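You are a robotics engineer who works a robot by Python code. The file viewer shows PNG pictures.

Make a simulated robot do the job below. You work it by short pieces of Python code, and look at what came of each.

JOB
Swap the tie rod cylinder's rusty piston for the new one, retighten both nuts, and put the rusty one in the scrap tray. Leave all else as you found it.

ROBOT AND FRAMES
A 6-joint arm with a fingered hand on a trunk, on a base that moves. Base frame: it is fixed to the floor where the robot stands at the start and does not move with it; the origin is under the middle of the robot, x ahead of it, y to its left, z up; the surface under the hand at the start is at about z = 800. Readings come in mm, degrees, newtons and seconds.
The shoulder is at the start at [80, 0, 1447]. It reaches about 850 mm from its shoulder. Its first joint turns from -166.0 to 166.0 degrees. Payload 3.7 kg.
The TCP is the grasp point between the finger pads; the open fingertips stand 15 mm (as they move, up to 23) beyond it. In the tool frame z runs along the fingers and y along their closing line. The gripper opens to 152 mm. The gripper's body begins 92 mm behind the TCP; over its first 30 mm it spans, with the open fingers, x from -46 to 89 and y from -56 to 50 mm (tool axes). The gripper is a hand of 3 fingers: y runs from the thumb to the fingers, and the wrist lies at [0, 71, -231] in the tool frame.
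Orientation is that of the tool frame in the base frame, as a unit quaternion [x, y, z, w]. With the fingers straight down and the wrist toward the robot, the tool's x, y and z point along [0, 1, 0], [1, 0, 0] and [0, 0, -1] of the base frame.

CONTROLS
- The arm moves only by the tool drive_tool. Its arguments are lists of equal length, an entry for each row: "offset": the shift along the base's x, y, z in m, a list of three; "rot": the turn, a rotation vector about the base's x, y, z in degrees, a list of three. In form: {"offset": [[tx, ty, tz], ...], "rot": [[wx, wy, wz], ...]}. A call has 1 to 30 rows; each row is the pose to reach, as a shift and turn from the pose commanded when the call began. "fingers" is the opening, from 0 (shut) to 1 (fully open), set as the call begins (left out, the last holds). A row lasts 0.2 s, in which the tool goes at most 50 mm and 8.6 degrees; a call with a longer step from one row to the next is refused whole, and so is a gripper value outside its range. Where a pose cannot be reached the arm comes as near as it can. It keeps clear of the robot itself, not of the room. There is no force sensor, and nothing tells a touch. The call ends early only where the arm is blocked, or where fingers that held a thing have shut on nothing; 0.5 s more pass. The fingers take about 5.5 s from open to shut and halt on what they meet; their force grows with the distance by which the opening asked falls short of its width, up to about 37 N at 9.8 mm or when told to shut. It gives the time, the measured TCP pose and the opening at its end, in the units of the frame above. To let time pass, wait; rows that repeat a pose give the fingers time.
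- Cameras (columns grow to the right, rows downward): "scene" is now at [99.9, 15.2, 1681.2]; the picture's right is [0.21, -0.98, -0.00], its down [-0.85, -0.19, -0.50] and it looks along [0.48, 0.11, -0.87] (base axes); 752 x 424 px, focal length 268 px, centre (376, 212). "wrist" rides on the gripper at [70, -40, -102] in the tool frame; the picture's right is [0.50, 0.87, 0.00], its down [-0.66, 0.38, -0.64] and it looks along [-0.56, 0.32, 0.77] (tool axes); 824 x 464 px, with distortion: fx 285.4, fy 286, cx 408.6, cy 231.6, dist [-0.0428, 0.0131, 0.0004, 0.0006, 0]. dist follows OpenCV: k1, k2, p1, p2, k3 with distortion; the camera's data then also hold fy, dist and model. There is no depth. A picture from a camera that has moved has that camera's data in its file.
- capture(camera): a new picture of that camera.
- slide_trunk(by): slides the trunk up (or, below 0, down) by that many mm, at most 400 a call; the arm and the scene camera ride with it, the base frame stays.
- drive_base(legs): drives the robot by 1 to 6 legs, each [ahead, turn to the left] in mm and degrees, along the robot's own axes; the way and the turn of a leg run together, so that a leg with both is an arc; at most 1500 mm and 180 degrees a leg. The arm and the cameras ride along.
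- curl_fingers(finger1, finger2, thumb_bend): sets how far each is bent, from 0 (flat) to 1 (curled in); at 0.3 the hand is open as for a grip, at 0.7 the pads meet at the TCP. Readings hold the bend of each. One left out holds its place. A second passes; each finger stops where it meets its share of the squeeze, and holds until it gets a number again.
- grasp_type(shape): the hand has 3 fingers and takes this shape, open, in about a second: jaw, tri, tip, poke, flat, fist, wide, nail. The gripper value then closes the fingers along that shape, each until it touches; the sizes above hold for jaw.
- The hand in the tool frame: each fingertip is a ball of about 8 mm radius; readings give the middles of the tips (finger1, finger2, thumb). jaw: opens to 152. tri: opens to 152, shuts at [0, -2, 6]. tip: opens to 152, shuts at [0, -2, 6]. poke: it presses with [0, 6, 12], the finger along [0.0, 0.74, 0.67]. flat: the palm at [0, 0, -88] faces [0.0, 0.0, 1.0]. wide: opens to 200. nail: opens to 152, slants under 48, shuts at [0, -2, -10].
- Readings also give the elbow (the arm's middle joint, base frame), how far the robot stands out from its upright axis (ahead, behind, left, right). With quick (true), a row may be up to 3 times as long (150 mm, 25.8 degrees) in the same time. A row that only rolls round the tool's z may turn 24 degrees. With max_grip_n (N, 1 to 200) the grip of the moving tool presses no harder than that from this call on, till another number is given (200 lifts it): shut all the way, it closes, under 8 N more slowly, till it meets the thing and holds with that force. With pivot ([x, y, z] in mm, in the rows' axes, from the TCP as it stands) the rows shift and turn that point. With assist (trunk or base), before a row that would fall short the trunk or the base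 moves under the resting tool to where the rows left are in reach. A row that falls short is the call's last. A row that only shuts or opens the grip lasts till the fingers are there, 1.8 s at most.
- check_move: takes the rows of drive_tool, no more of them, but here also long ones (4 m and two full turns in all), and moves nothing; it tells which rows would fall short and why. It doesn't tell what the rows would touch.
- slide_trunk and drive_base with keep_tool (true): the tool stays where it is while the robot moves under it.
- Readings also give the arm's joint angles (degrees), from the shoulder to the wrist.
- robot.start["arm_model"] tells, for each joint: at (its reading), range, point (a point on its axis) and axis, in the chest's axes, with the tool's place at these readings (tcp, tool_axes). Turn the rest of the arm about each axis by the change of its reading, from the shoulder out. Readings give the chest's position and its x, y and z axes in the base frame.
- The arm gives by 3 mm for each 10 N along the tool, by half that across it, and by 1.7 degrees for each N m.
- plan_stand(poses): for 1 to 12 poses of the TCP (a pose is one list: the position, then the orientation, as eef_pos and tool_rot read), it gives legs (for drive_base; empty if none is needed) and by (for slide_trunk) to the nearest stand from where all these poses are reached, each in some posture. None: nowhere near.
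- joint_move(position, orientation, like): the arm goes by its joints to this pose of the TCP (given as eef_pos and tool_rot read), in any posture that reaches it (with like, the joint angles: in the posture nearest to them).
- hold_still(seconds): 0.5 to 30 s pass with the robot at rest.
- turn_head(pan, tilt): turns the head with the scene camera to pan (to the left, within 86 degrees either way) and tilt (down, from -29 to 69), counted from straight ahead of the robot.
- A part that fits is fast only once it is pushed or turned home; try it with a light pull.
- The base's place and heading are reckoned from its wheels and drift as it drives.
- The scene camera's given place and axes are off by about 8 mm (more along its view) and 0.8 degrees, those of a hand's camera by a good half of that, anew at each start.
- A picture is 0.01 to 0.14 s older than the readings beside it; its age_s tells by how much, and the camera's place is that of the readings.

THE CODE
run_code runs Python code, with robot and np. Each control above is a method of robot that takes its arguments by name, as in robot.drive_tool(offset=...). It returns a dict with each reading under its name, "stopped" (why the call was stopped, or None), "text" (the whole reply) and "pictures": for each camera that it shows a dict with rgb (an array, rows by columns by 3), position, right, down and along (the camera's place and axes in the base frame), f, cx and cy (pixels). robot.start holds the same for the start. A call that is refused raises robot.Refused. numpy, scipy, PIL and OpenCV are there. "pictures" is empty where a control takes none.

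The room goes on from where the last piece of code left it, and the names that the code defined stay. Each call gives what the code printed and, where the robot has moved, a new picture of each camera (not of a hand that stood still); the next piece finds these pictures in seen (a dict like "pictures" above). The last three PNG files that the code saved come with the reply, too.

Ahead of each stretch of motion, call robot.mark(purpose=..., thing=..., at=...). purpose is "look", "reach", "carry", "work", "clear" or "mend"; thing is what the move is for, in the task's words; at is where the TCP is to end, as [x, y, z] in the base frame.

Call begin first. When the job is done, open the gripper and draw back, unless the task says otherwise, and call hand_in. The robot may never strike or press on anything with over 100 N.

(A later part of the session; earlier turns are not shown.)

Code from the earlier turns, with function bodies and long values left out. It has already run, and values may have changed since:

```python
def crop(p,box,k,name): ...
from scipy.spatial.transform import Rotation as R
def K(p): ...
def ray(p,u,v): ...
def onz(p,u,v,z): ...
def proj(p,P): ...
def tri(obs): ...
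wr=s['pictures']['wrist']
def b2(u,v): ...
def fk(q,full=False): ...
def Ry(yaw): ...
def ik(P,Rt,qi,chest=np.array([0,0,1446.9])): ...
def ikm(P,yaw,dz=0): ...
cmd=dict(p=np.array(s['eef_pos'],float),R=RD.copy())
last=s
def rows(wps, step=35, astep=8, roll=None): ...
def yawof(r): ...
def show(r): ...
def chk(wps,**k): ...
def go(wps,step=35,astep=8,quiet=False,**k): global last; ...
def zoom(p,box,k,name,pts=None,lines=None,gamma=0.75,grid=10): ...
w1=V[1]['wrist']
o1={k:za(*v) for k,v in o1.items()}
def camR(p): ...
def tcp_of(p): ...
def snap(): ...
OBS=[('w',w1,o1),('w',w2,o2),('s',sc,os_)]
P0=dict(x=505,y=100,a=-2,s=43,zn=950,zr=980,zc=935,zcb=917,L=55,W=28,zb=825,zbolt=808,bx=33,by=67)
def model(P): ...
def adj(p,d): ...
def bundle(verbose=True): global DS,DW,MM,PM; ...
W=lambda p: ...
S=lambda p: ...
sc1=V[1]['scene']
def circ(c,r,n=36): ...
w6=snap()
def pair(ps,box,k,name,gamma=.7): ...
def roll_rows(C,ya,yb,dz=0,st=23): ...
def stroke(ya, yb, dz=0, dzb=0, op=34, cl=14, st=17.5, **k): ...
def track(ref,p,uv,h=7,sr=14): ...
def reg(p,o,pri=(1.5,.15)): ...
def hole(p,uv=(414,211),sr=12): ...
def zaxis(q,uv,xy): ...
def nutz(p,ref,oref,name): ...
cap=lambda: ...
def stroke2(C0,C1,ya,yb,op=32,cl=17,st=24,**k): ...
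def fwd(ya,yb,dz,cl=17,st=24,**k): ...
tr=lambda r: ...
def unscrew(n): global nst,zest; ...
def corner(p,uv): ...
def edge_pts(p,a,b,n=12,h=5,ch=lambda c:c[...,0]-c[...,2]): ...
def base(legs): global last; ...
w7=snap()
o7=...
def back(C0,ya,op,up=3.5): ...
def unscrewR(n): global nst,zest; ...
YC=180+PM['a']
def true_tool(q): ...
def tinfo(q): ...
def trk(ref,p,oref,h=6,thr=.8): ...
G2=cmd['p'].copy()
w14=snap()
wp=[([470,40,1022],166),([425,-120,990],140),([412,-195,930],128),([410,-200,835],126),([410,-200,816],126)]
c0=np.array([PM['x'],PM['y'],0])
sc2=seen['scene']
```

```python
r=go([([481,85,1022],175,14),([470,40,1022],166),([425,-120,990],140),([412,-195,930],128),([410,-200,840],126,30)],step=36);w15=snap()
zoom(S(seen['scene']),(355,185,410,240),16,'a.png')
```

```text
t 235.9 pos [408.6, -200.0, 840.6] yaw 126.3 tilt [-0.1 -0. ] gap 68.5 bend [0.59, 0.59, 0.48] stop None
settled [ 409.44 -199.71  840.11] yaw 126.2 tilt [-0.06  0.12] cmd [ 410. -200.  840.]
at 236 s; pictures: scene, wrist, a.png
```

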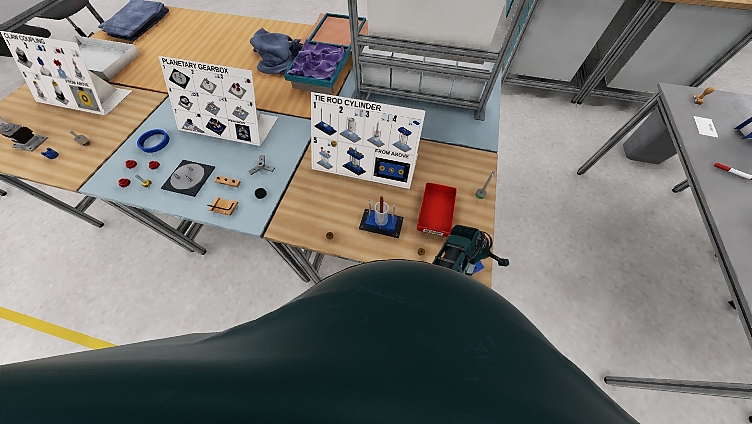

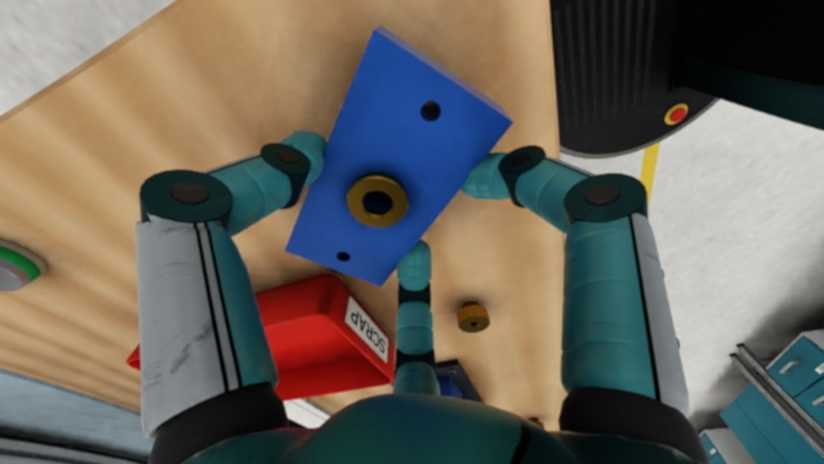

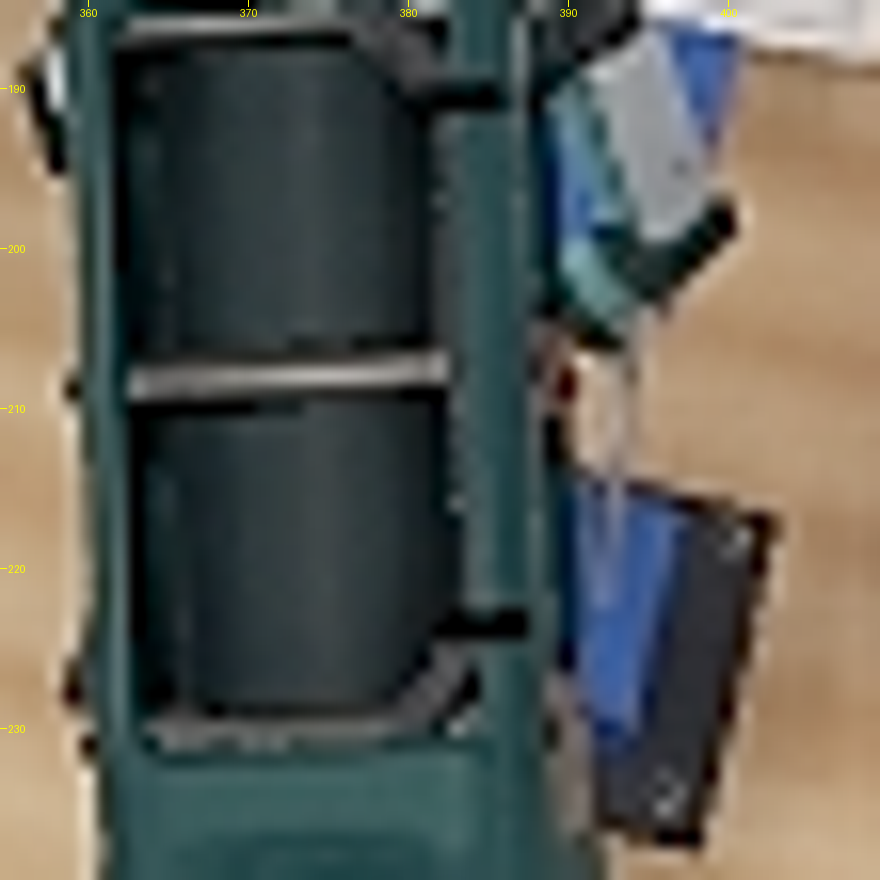

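```python
zoom(S(seen['scene']),(355,185,410,240),16,'a.png')
r=go([([410,-200,826],126,7),([410,-200,817.5],126,3)]);pa=snap()
if (r['eef_pos'][2]+tcp_of(pa)[0][2])/2<818.6:
    r=go([([410,-200,814.8],126)]);pa=snap()
print(r['fingertips'])
```

```text
t 237.2 pos [411.1, -200.3, 822.0] yaw 126.3 tilt [ 0.4 -0.5] gap 68.5 bend [0.59, 0.59, 0.48] stop None
settled [ 410.69 -199.97  822.57] yaw 126.2 tilt [ 0.51 -0.33] cmd [ 410.  -200.   817.5]
[[26.9, 15.2, 5.2], [-25.6, 14.6, 3.4], [0.6, -51.5, 6.4]]
at 237 s; pictures: scene, wrist, a.png
```

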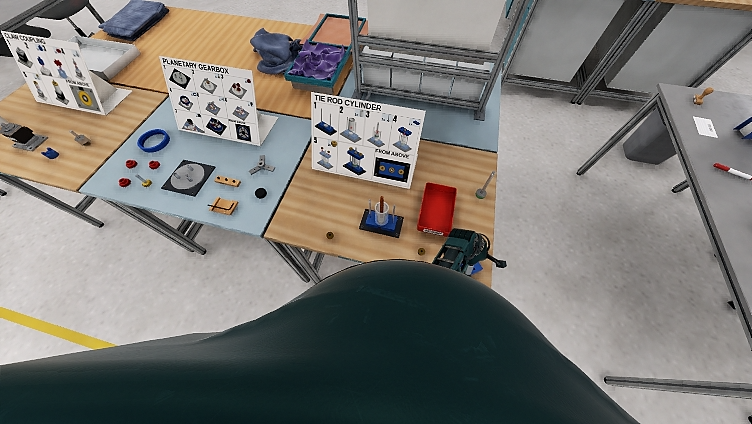

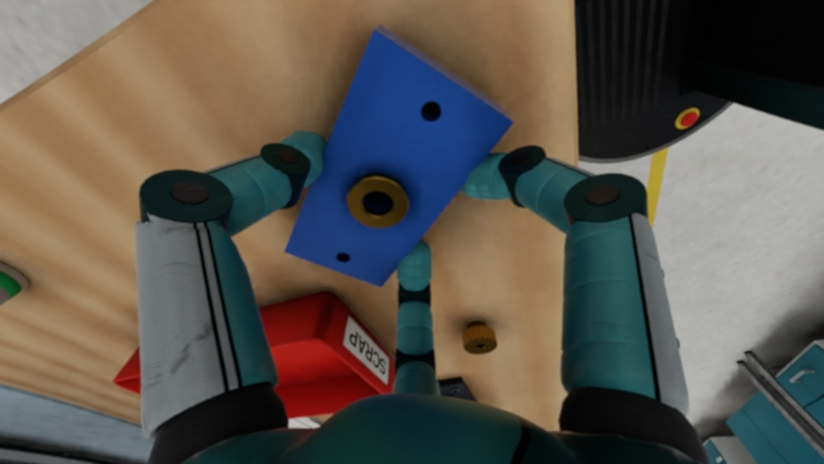

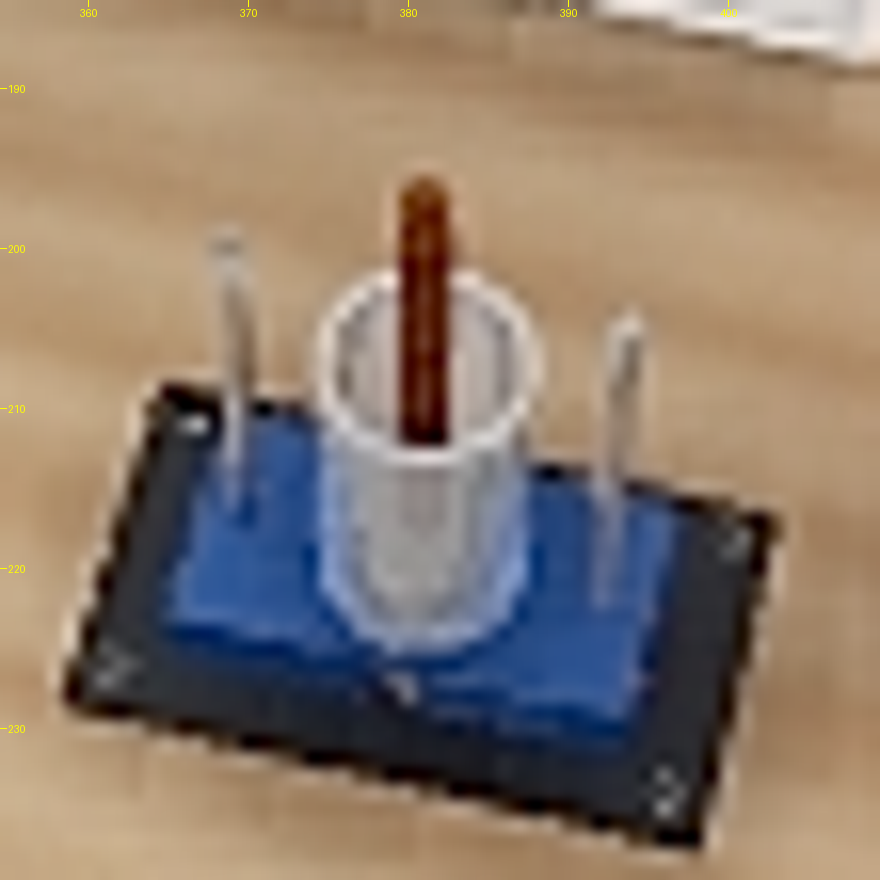

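```python
robot.mark(purpose='clear',thing='cylinder cap',at=[410,-200,870])
r=go([([410,-200,822],126),([410,-200,822],126)],fingers=104/152);print(r['fingertips']);cap_tab=snap()
r=go([([411,-201,862],126)],step=20);cap_tab2=snap()
robot.mark(purpose='reach',thing='rusty piston',at=[501.5,98.6,970])
r=go([([420,-180,950],128),([460,-40,1020],135),([501.5,98.6,1025],140),([501.5,98.6,1008],140)],step=42,fingers=36/152);w16=snap()
za=zoom(W(w16),(320,10,520,260),5,'a.png',pts=[MM[k] for k in MM if not k.startswith(('cap','nut'))],lines=[circ(c0+[0,0,922.6],22)])
```

```text
t 238.0 pos [410.6, -200.1, 820.6] yaw 126.4 tilt [ 0.1 -0.2] gap 75.7 bend [0.57, 0.57, 0.46] stop None
[[29.5, 17.7, 4.1], [-29.1, 16.8, 4.0], [-0.1, -55.3, 5.5]]
settled [ 410.29 -200.78  821.93] yaw 126.2 tilt [ 0.03 -0.15] cmd [ 410. -200.  822.]
t 239.0 pos [410.8, -202.1, 861.8] yaw 126.4 tilt [-0.1 -0.1] gap 105.4 bend [0.43, 0.43, 0.42] stop None
settled [ 410.7  -201.89  861.58] yaw 126.2 tilt [ 0.04 -0.04] cmd [ 411. -201.  862.]
t 241.9 pos [502.4, 98.5, 1008.8] yaw 139.9 tilt [ 0.1 -0.2] gap 36.4 bend [0.61, 0.61, 0.61] stop None
settled [ 501.24   98.79 1009.06] yaw 139.9 tilt [ 0.09 -0.05] cmd [ 501.5   98.6 1008. ]
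at 242 s; pictures: scene, wrist, a.png
```

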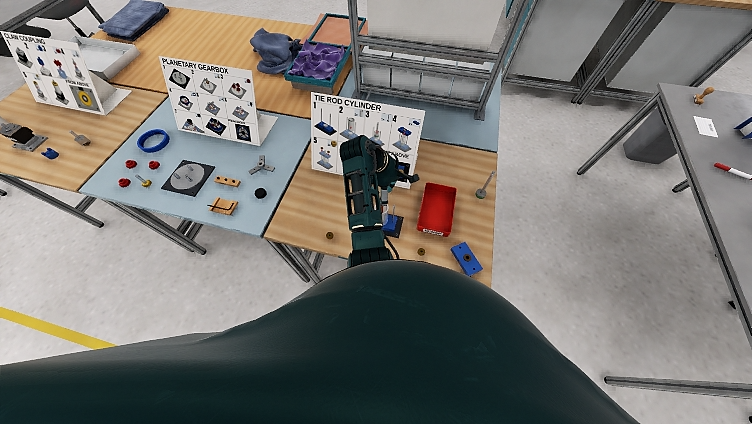

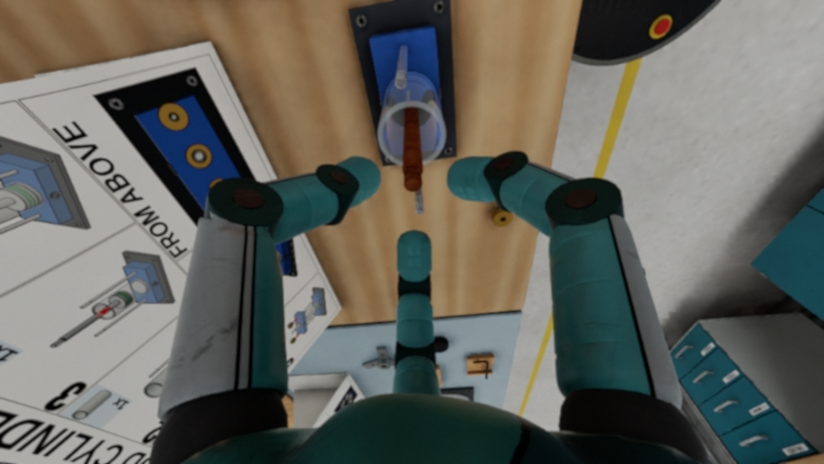

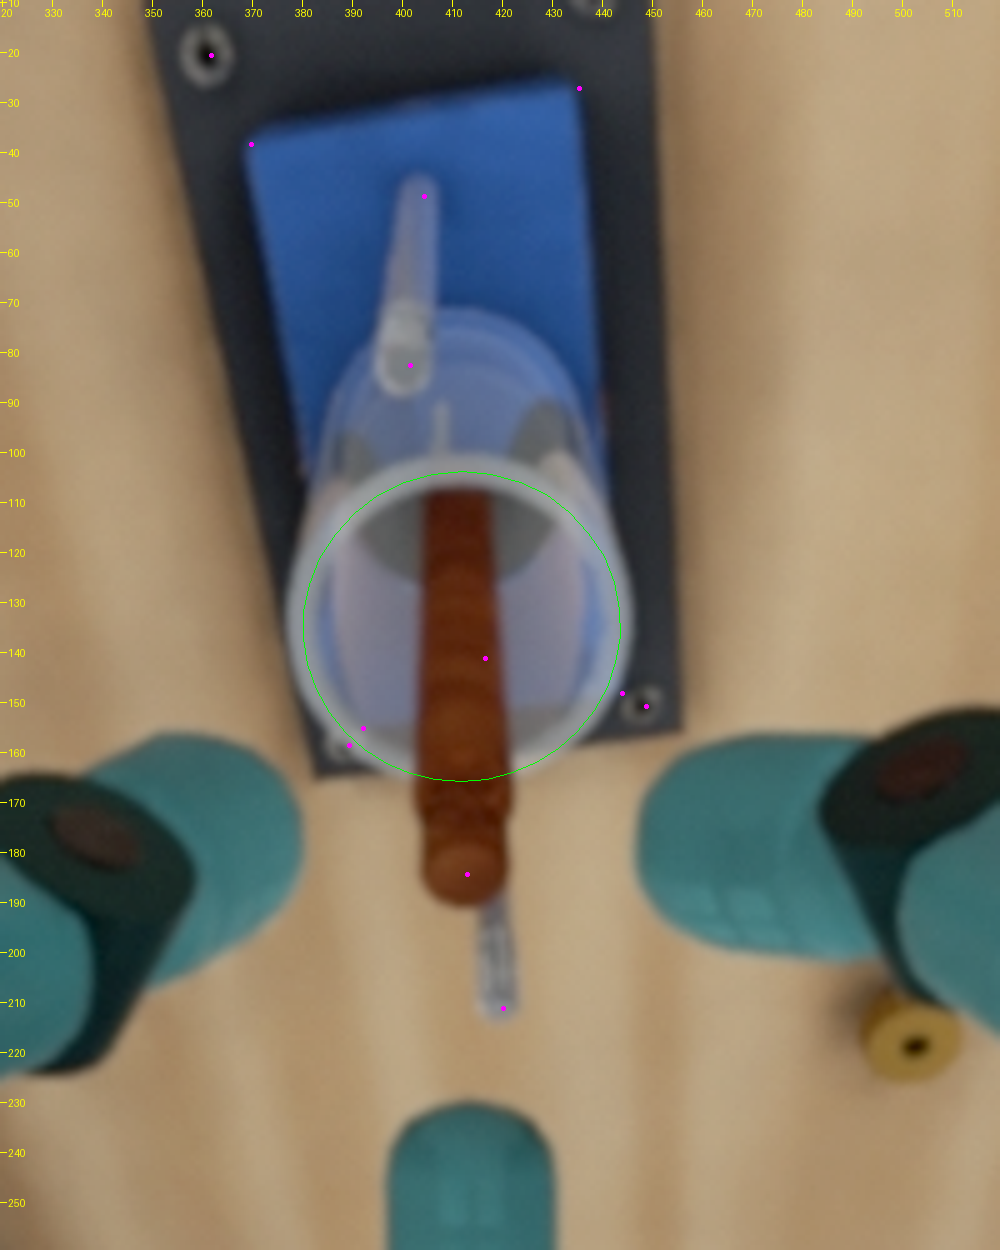

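```python
o16={k:za(*v) for k,v in dict(boltFR=(207,54),boltNL=(642,706),blkFR=(245,141),blkNR=(578,84),topR=(404,364),topL=(498,1008),tube=(461,625)).items()}
P0['ztube']=922.6;OBS.append(('w',w16,o16));bundle(False)
tinfo(reg(w16,o16))
GP=np.array([501.7,98.7,968])
r=go([(GP,140)],step=14,fingers=24/152)
r=go([(GP,140)],fingers=0,max_grip_n=25);print(r['fingertips']);w17=snap()
za=zoom(W(w17),(320,10,520,290),4,'a.png',pts=[MM[k] for k in MM if not k.startswith(('cap','nut'))],lines=[circ(c0+[0,0,922.6],24),circ(c0+[0,0,922.6],20)])
```

```text
x 501.3(0.3), y 98.6(0.3), a -2.1(0.2), s 41.8(0.2), zn 958.2(0.8), zr 986.2(0.8), zc 940.7(0.8), zcb 922.5(1.0), L 53.5(0.2), W 27.7(0.1), zb 830.3(1.2), zbolt 811.1(1.3), bx 34.1(0.2), by 66.0(0.3), zt 953.2(1.0), ztube 918.8(1.5)
DW [-2.19  5.13 -0.89 -0.19 -0.03  0.21] [0.36 0.44 0.78 0.09 0.14 0.16] DS [-0.    5.4   4.03 -0.56 -0.26  0.24]
[499.77  56.87 958.2 ] [502.86 140.4  958.2 ]
true tcp [ 500.78   99.12 1008.77] yaw 139.92 tilt [ 0.07 -0.03] minus cmd [-0.72  0.52  0.77]
t 242.9 pos [502.7, 99.1, 966.9] yaw 139.9 tilt [ 0.1 -0.2] gap 23.2 bend [0.65, 0.65, 0.64] stop None
t 244.9 pos [503.1, 99.0, 966.7] yaw 139.9 tilt [ 0.1 -0.2] gap 7.3 bend [0.68, 0.69, 0.68] stop None
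[[9.4, 6.7, 6.1], [-8.9, 4.2, 5.3], [-0.3, -11.2, 5.2]]
settled [503.61  99.05 967.62] yaw 139.8 tilt [ 0.01 -0.06] cmd [501.7  98.7 968. ]
at 245 s; pictures: scene, wrist, a.png
```

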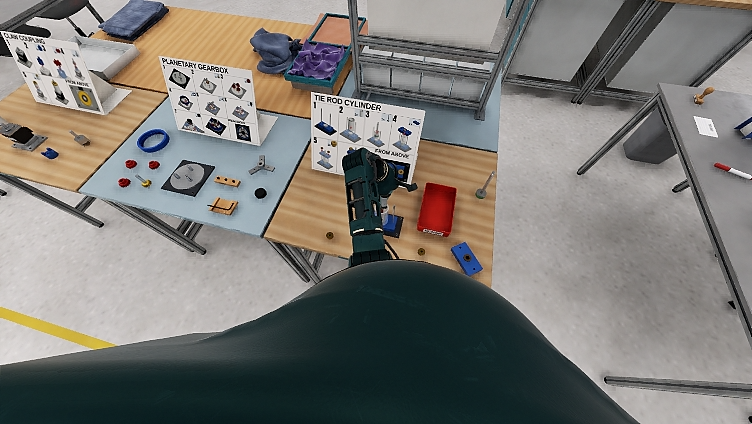

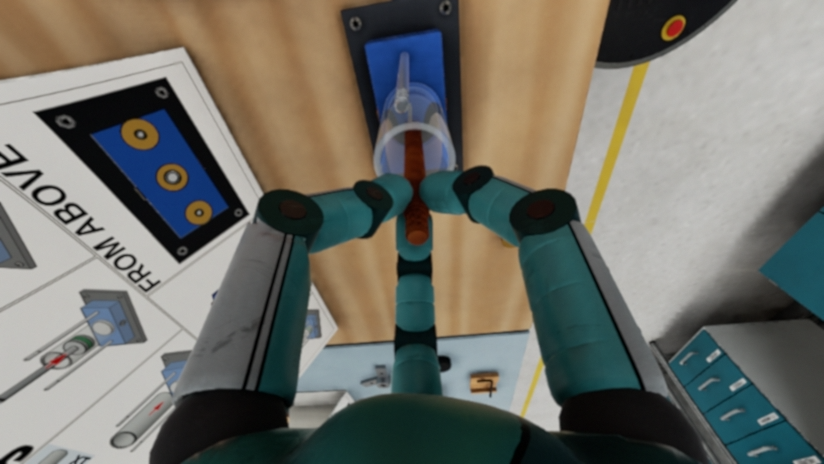

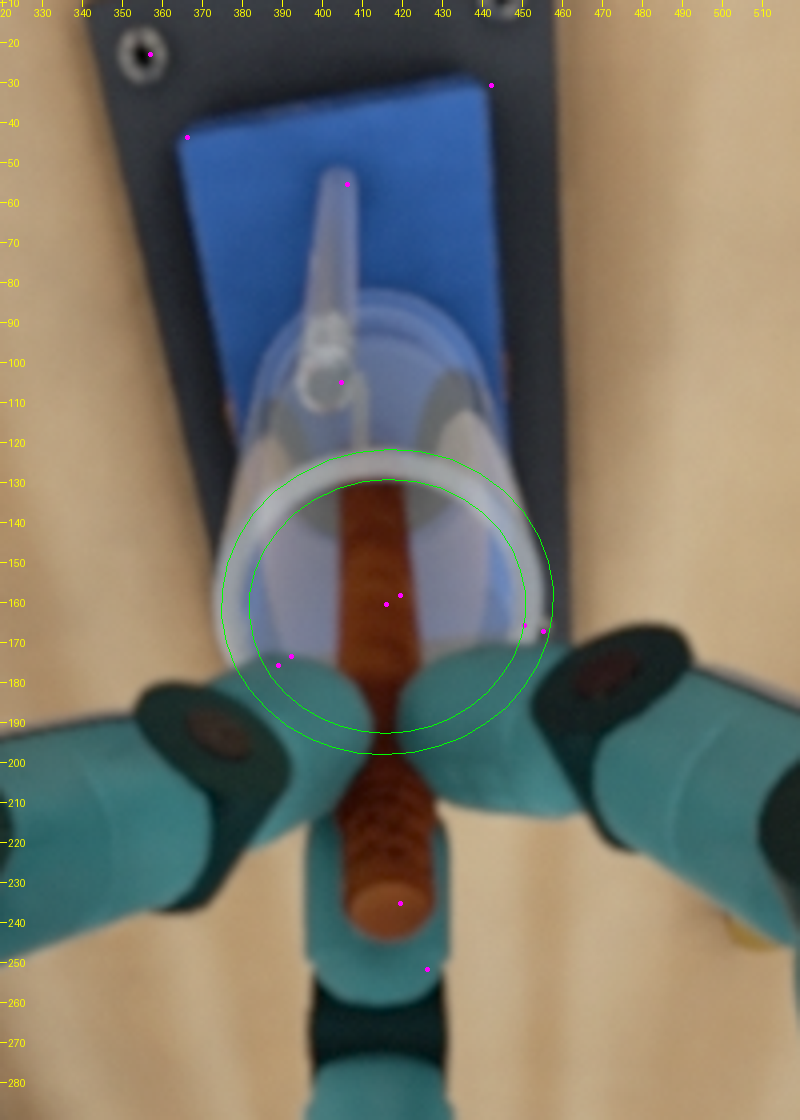

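```python
robot.mark(purpose='carry',thing='rusty piston',at=[565,-92,934])
GP=np.array([501.2,98.6,968])
r=go([(GP+[0,0,10],140,5),(GP+[0,0,50],140,10)]);w18=snap()
za=zoom(W(w18),(330,0,500,260),4,'a.png',pts=[MM[k] for k in MM if not k.startswith(('cap','nut'))],lines=[circ(c0+[0,0,922.6],24)])
```

```text
t 246.9 pos [503.2, 98.8, 1016.9] yaw 139.9 tilt [ 0.1 -0.2] gap 7.7 bend [0.69, 0.69, 0.68] stop None
settled [ 502.49   99.79 1017.75] yaw 139.9 tilt [ 0.02 -0.11] cmd [ 501.2   98.6 1018. ]
at 247 s; pictures: scene, wrist, a.png
```

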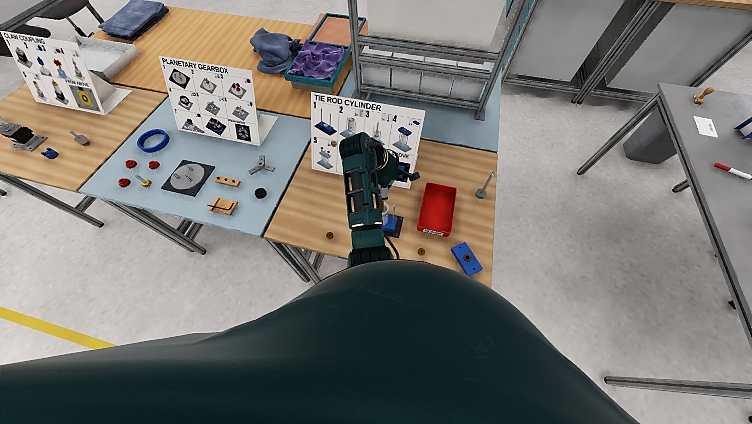

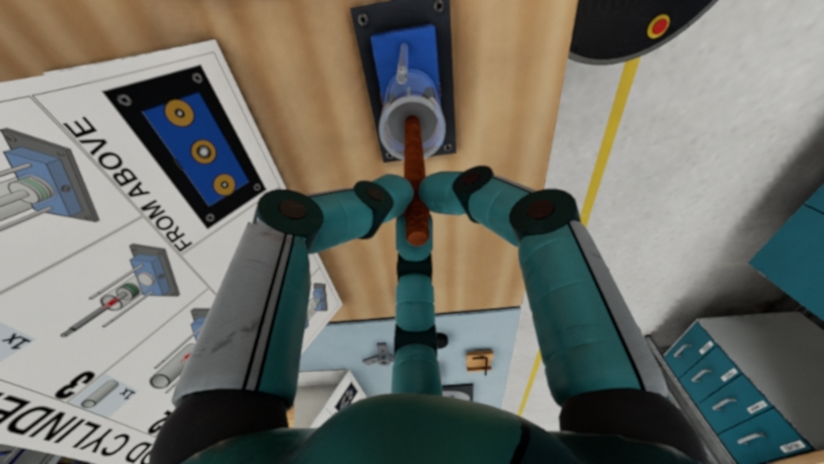

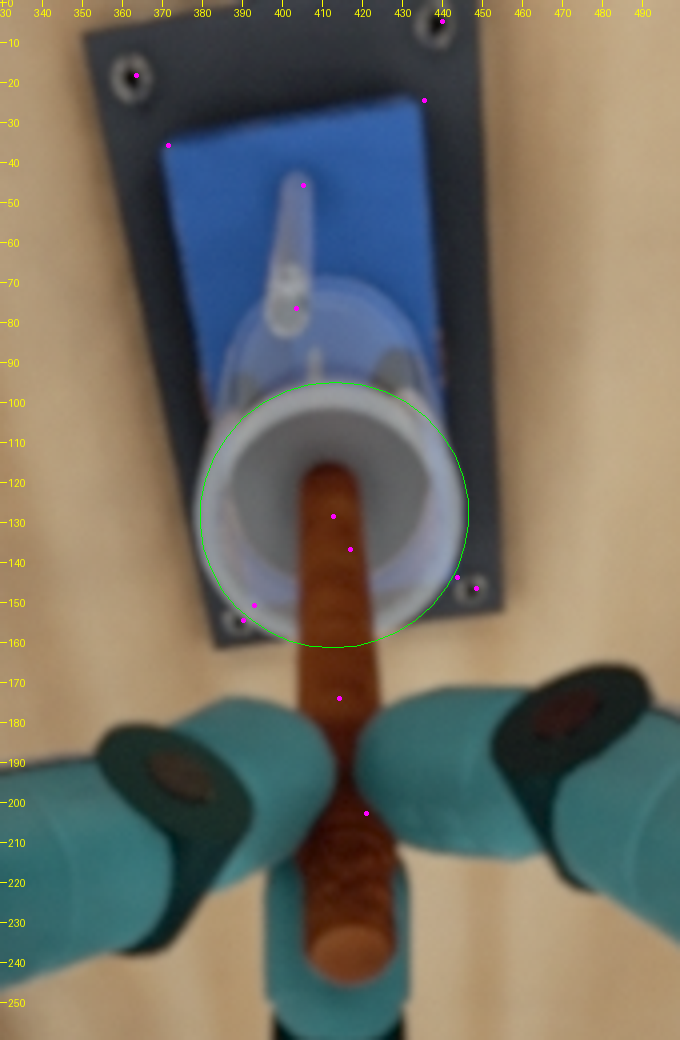

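```python
r=go([(GP+[0,0,96],140,11.5)]);w19=snap()
wp=[(GP+[0,0,136],140,20),([515,45,1106],140),([555,-70,1085],138),([565,-92,1030],137),([565,-92,952],137,26)]
chk(wp+[([565,-92,930],137)])
za=zoom(W(w19),(340,0,490,170),6,'a.png',pts=[MM[k] for k in MM if not k.startswith(('cap','nut'))],lines=[circ(c0+[0,0,922.6],24)])
```

```text
t 248.6 pos [501.9, 99.3, 1062.9] yaw 139.9 tilt [ 0.1 -0.2] gap 7.7 bend [0.69, 0.69, 0.68] stop None
settled [ 503.13   98.89 1062.62] yaw 139.7 tilt [-0.03 -0.19] cmd [ 501.2   98.6 1064. ]
14 every row is in reach
fingertips at the last pose, as now bent (base frame): [[554.0, -95.0, 924.0], [568.0, -82.0, 923.0], [573.0, -98.0, 924.0]]
at 249 s; pictures: scene, wrist, a.png
```

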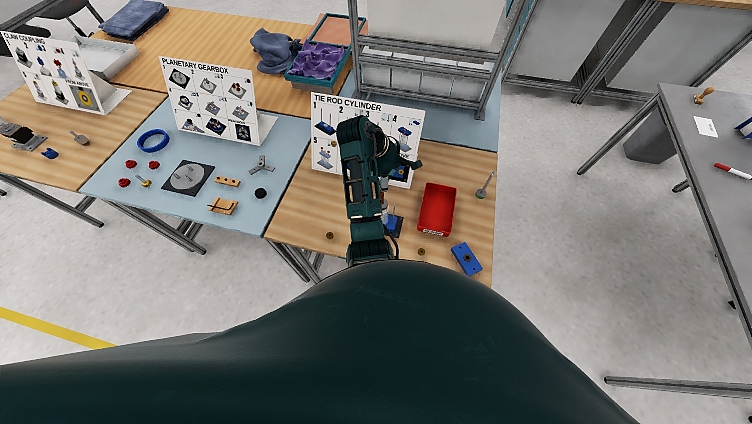

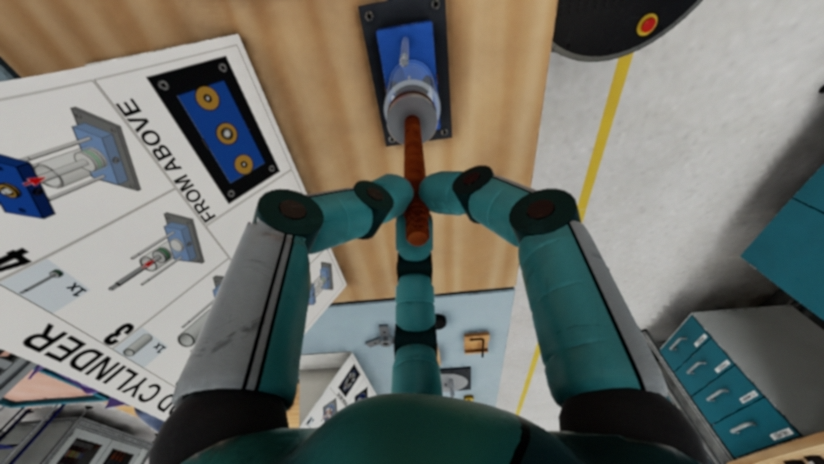

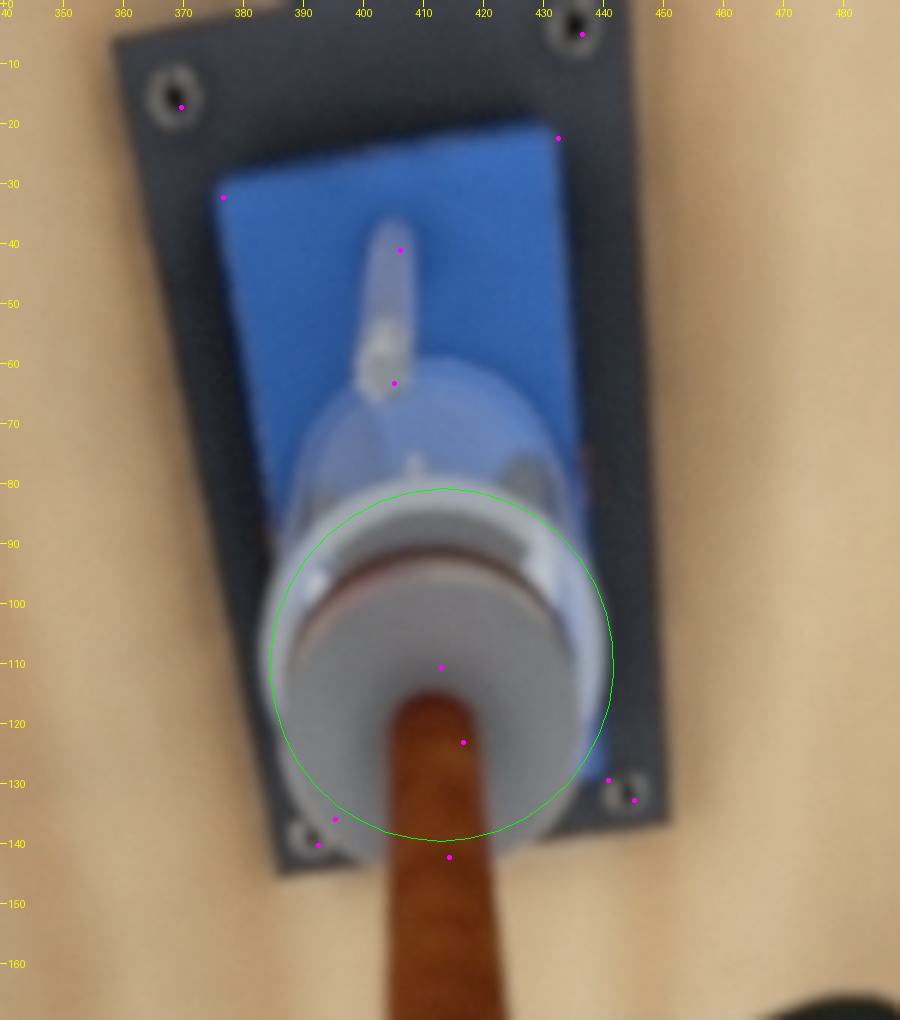

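```python
o19={k:za(*v) for k,v in dict(boltFR=(174,97),boltNR=(575,25),boltNL=(627,793),boltFL=(310,838),blkFR=(215,186),blkNR=(555,125),topR=(385,377)).items()}
t19=tinfo(reg(w19,o19))
r=go(wp,step=32);w20=snap()
r=go([([565,-92,940],137,6),([565,-92,933.5],137,3.3)]);w21=snap()
pair([w19,w20,w21],(360,70,470,260),4,'a.png')
```

```text
true tcp [ 502.19   99.53 1062.85] yaw 139.84 tilt [-0.06  0.03] minus cmd [ 0.99  0.93 -1.15]
t 251.9 pos [565.3, -93.1, 950.4] yaw 137.0 tilt [-0.1 -0.2] gap 7.7 bend [0.69, 0.69, 0.68] stop None
settled [564.64 -92.67 951.12] yaw 137.1 tilt [-0.1  -0.04] cmd [565. -92. 952.]
t 253.0 pos [565.9, -91.5, 935.5] yaw 137.0 tilt [-0.1 -0.2] gap 8.0 bend [0.69, 0.69, 0.68] stop None
settled [565.86 -91.79 935.43] yaw 137.2 tilt [ 0.02 -0.06] cmd [565.  -92.  933.5]
at 253 s; pictures: scene, wrist, a.png
```

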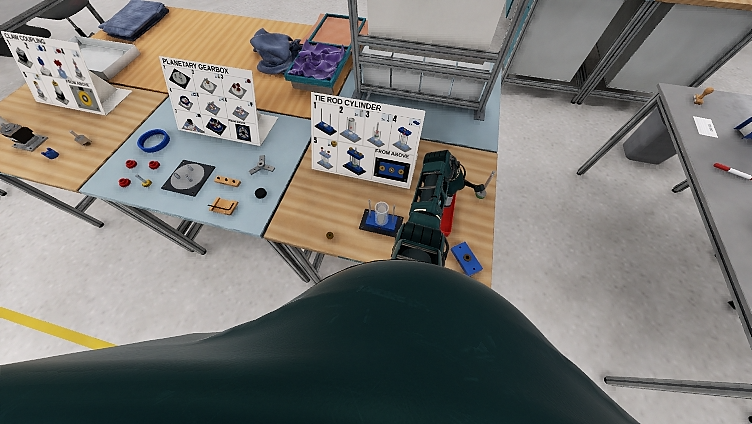

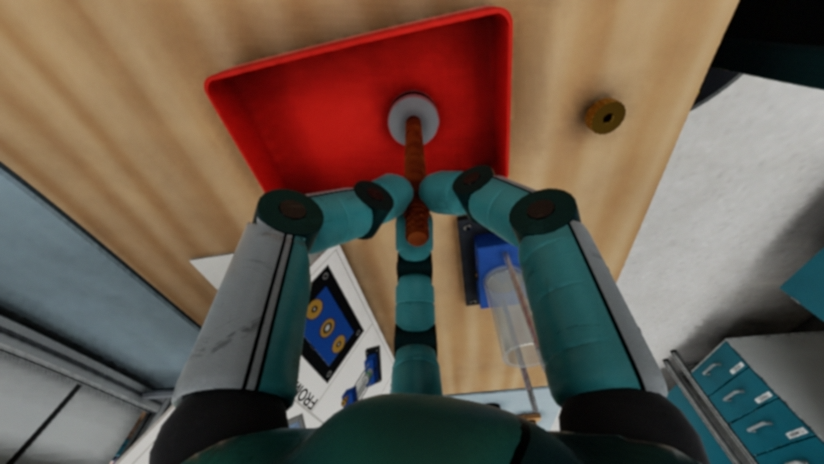

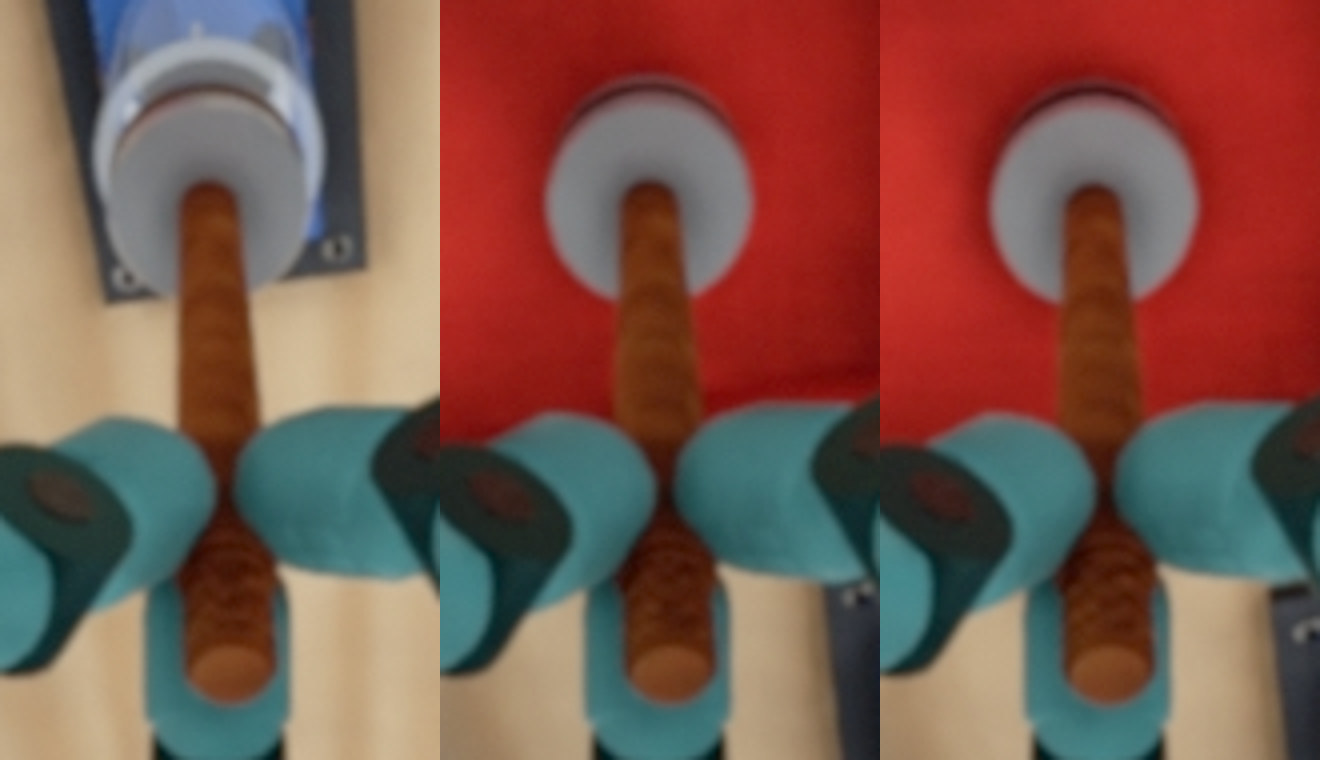

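```python
robot.mark(purpose='clear',thing='rusty piston',at=[565,-92,990])
r=go([(cmd['p'].copy(),137)],fingers=38/152);print(tr(r))
if tr(r).min()>17:
    r=go([([565,-92,985],137)],step=18);w22=snap()
print('base rim',[onz(W(w16),630,63,z) for z in (100,200,300)],'column',[onz(W(w6),640,225,z) for z in (400,600,800)])
print('head',tri([(W(wr),499,293),(reg(w1,o1),99,59),(reg(w7,o7),117.5,207),(S(sc1),483,197.5)]))
print('top',tri([(W(wr),534.5,416),(S(sc1),496.3,177)]))
for dz in (-60,-85,-110): print(dz,[ikm([711-70,-261,932],y,dz) for y in (135,)])
print(ikm([591+50,-261,1100],135,30))
```

```text
t 254.3 pos [565.7, -91.2, 933.9] yaw 137.0 tilt [-0.1 -0.2] gap 38.3 bend [0.6, 0.6, 0.6] stop None
[27.8 26.9 27. ]
t 255.4 pos [564.3, -91.5, 984.7] yaw 137.0 tilt [ 0.2 -0.1] gap 38.5 bend [0.6, 0.6, 0.6] stop None
settled [565.59 -92.87 985.01] yaw 137.2 tilt [ 0.03 -0.  ] cmd [565. -92. 985.]
base rim [array([-172.62,  303.76,  100.  ]), array([-107.4 ,  276.07,  200.  ]), array([-42.18, 248.38, 300.  ])] column [array([-333.63,  153.81,  400.  ]), array([-68.35, 130.82, 600.  ]), array([196.93, 107.83, 800.  ])]
head (array([ 711.67, -260.94,  813.45]), [array([-0.2,  0.4]), array([1. , 0.5]), array([0.3, 0.5]), array([0.1, 0.1])])
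top (array([ 708.7 , -259.12,  947.06]), [array([-0.4, -0.1]), array([-0.1, -0.1])])
-60 [(array([  22.45,   52.72,    0.  ,   34.97,  -18.38,  -51.4 , -150.64]), np.float64(2.997232898374832e-13))]
-85 [(array([  22.45,   51.6 ,    0.  ,   42.8 ,  -16.93,  -57.79, -153.13]), np.float64(1.6170280526324388e-11))]
-110 [(array([  22.45,   51.53,    0.  ,   48.37,  -16.05,  -63.06, -154.93]), np.float64(7.79981222309639e-13))]
(array([  22.45,   52.19,    0.  ,   53.07,  -15.39,  -68.23, -156.52]), np.float64(6.885045529834162e-13))
at 255 s; pictures: scene, wrist
```

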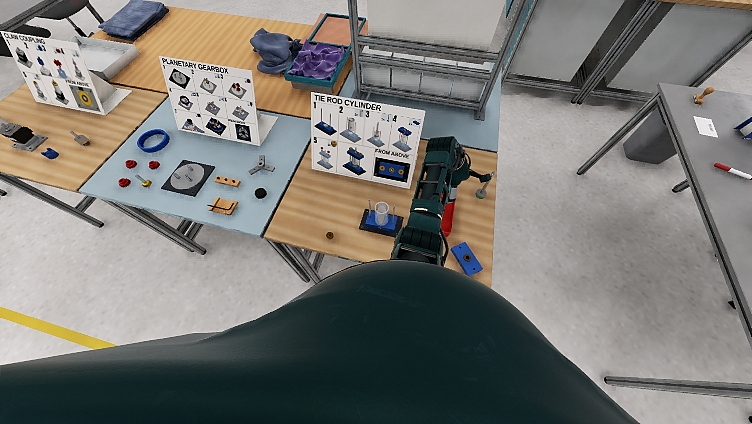

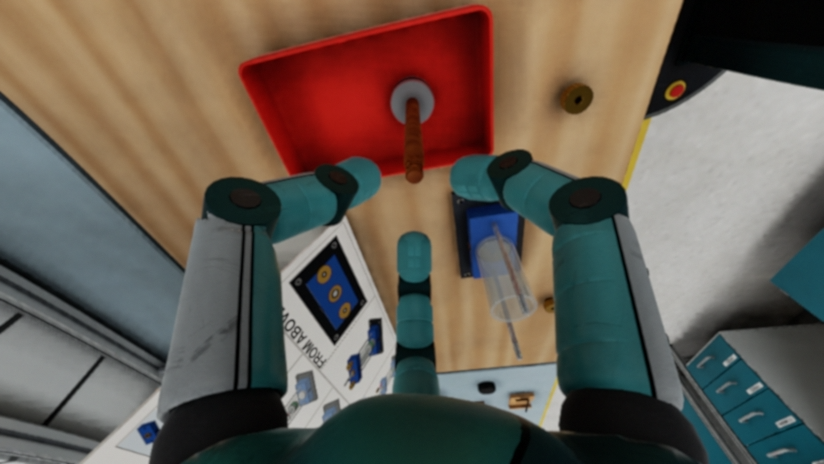

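```python
robot.mark(purpose='reach',thing='new piston',at=[711.5,-261,932])
r=go([([575,-130,1040],135),([601,-261,1100],130)],step=42,fingers=44/152)
def base(legs):
    global last
    b0=np.array(last['eef_pos']);y0=yawof(last);t0=tcp_of(cap())[0]
    r=robot.drive_base(legs=legs);last=r;t1=tcp_of(cap())[0]
    d=.5*(np.array(r['eef_pos'])-b0+t1-t0);d[2]=0
    cmd['p']=cmd['p']+d;cmd['R']=R.from_euler('z',yawof(r)-y0,degrees=True).as_matrix()@cmd['R']
    show(r);print(d,cmd['p'],r['chest position'],r['chest axes'][0]);return r
r=base([[110,0]]);w23=snap()
za=zoom(W(w23),(340,20,490,200),5,'a.png',pts=[[711.5,-261,950],[711.5,-261,815]])
```

```text
t 257.1 pos [601.6, -261.4, 1100.4] yaw 129.8 tilt [ 0.1 -0.2] gap 45.5 bend [0.58, 0.58, 0.58] stop None
t 258.9 pos [713.1, -260.7, 1098.4] yaw 129.8 tilt [ 0.1 -0.2] gap 45.5 bend [0.58, 0.58, 0.58] stop None
[110.66   0.26   0.  ] [ 711.66 -260.74 1100.  ] [65.5, -0.8, 1476.9] [1.0, -0.0008, -0.0013]
settled [ 712.75 -260.43 1100.23] yaw 129.8 tilt [ 0.04 -0.22] cmd [ 711.66 -260.74 1100.  ]
at 259 s; pictures: scene, wrist, a.png
```

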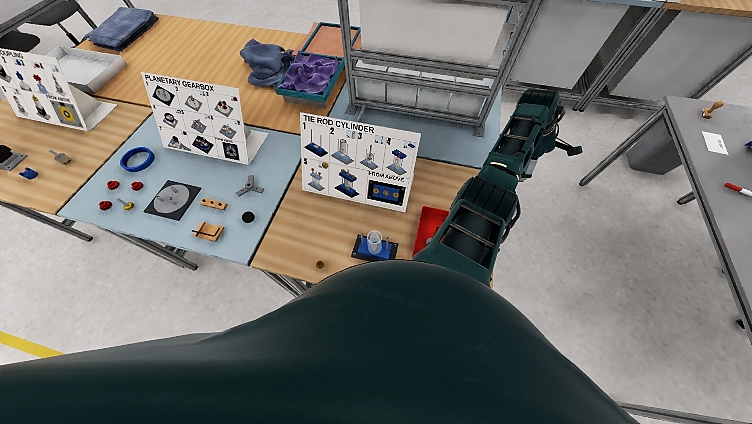

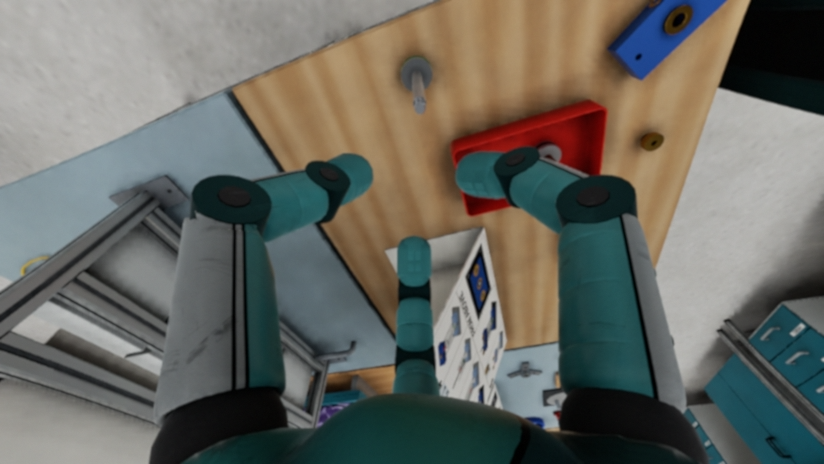

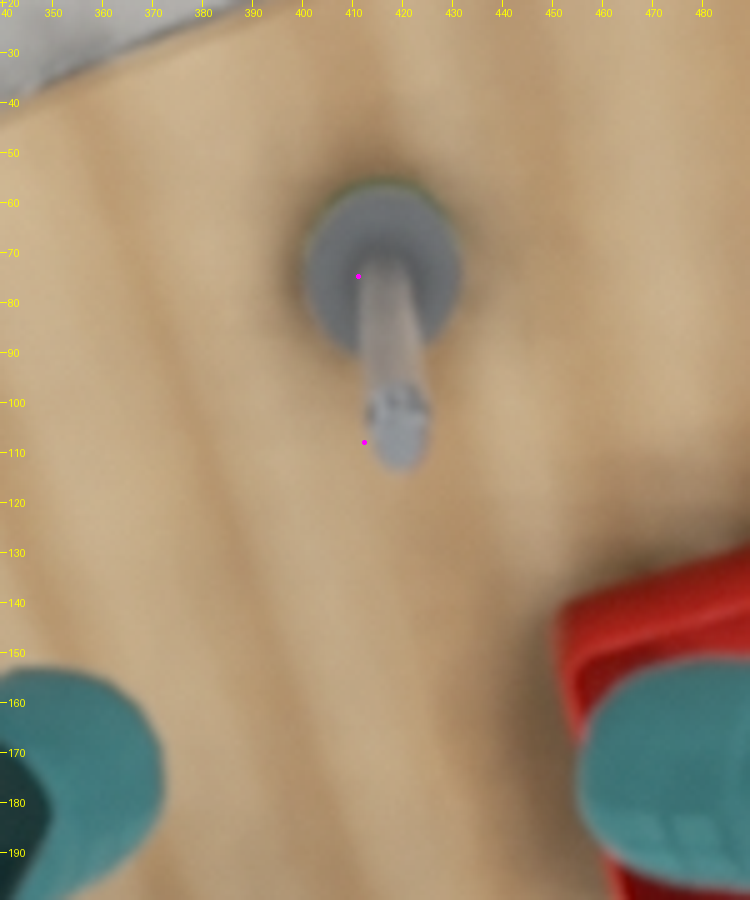

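```python
print(onz(W(w23),*za(401,443),950),onz(W(w23),*za(384,273),816))
top23=za(401,443)
r=robot.slide_trunk(by=-115);last=r;show(r);cmd['p']=cmd['p']+[0,0,-115];w24=snap()
za=zoom(W(w24),(350,60,500,220),6,'a.png',pts=[[706,-259,950],[706,-259,816]])
```

```text
[ 705.6  -258.65  950.  ] [ 705.39 -259.73  816.  ]
t 260.9 pos [711.3, -261.5, 985.7] yaw 129.8 tilt [ 0.2 -0.2] gap 45.5 bend [0.58, 0.58, 0.58] stop None
settled [ 709.99 -261.6   985.73] yaw 129.9 tilt [ 0.08 -0.23] cmd [ 711.66 -260.74  985.  ]
at 261 s; pictures: scene, wrist, a.png
```

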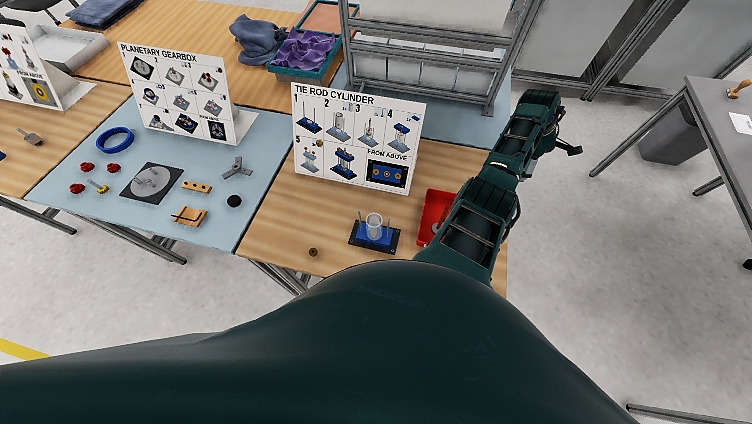

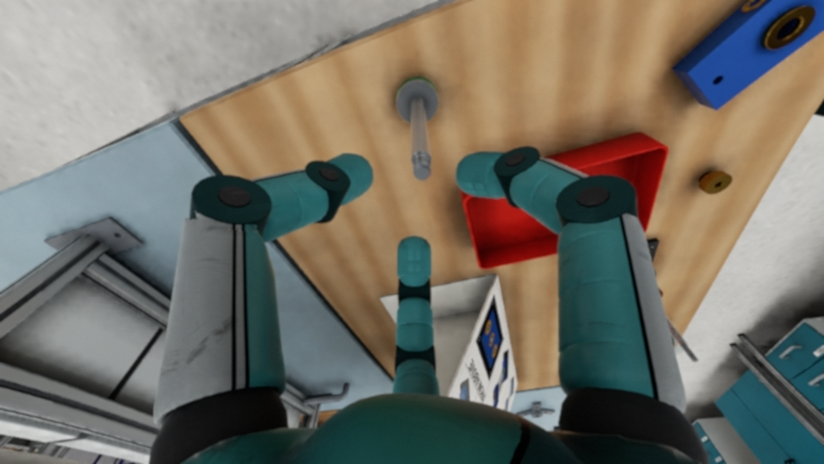

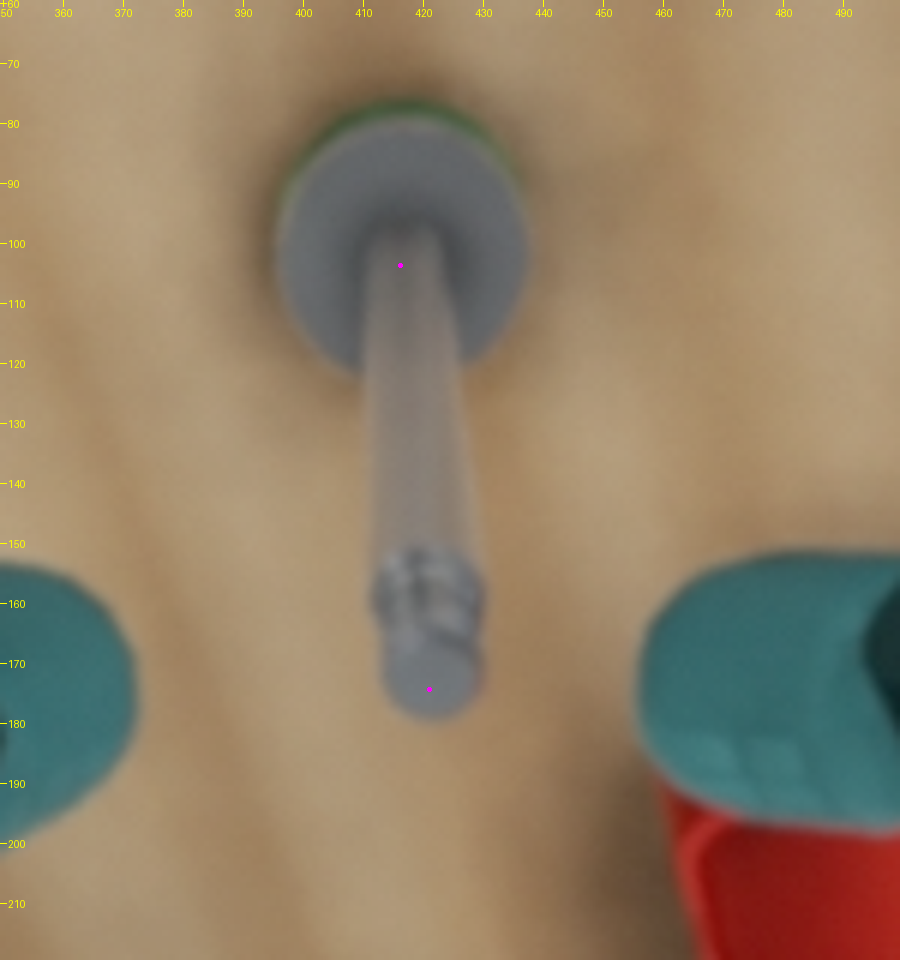

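```python
X=onz(W(w24),*za(431,678),950);H=onz(W(w24),*za(403,250),816);print(X,H,tri([(W(w24),*za(431,678)),(W(w23),*top23)]))
t,_=tcp_of(w24);d=(X+H)/2-t
GN=np.r_[cmd['p'][:2]+d[:2],931.5];print(GN)
r=go([(GN+[0,0,40],130),(GN,130)],step=14,fingers=26/152);w25=snap()
pair([w17,w25],(360,80,470,270),5,'a.png')
```

```text
[ 705.48 -260.03  950.  ] [ 704.9  -261.04  816.  ] (array([ 706.12, -257.09,  944.46]), [array([ 0.3, -0. ]), array([-0.2,  0. ])])
[ 706.85 -259.68  931.5 ]
t 262.3 pos [707.1, -258.9, 930.6] yaw 129.8 tilt [ 0.1 -0.2] gap 25.7 bend [0.64, 0.64, 0.63] stop None
settled [ 706.81 -259.75  931.43] yaw 129.8 tilt [ 0.09 -0.24] cmd [ 706.85 -259.68  931.5 ]
at 262 s; pictures: scene, wrist, a.png
```

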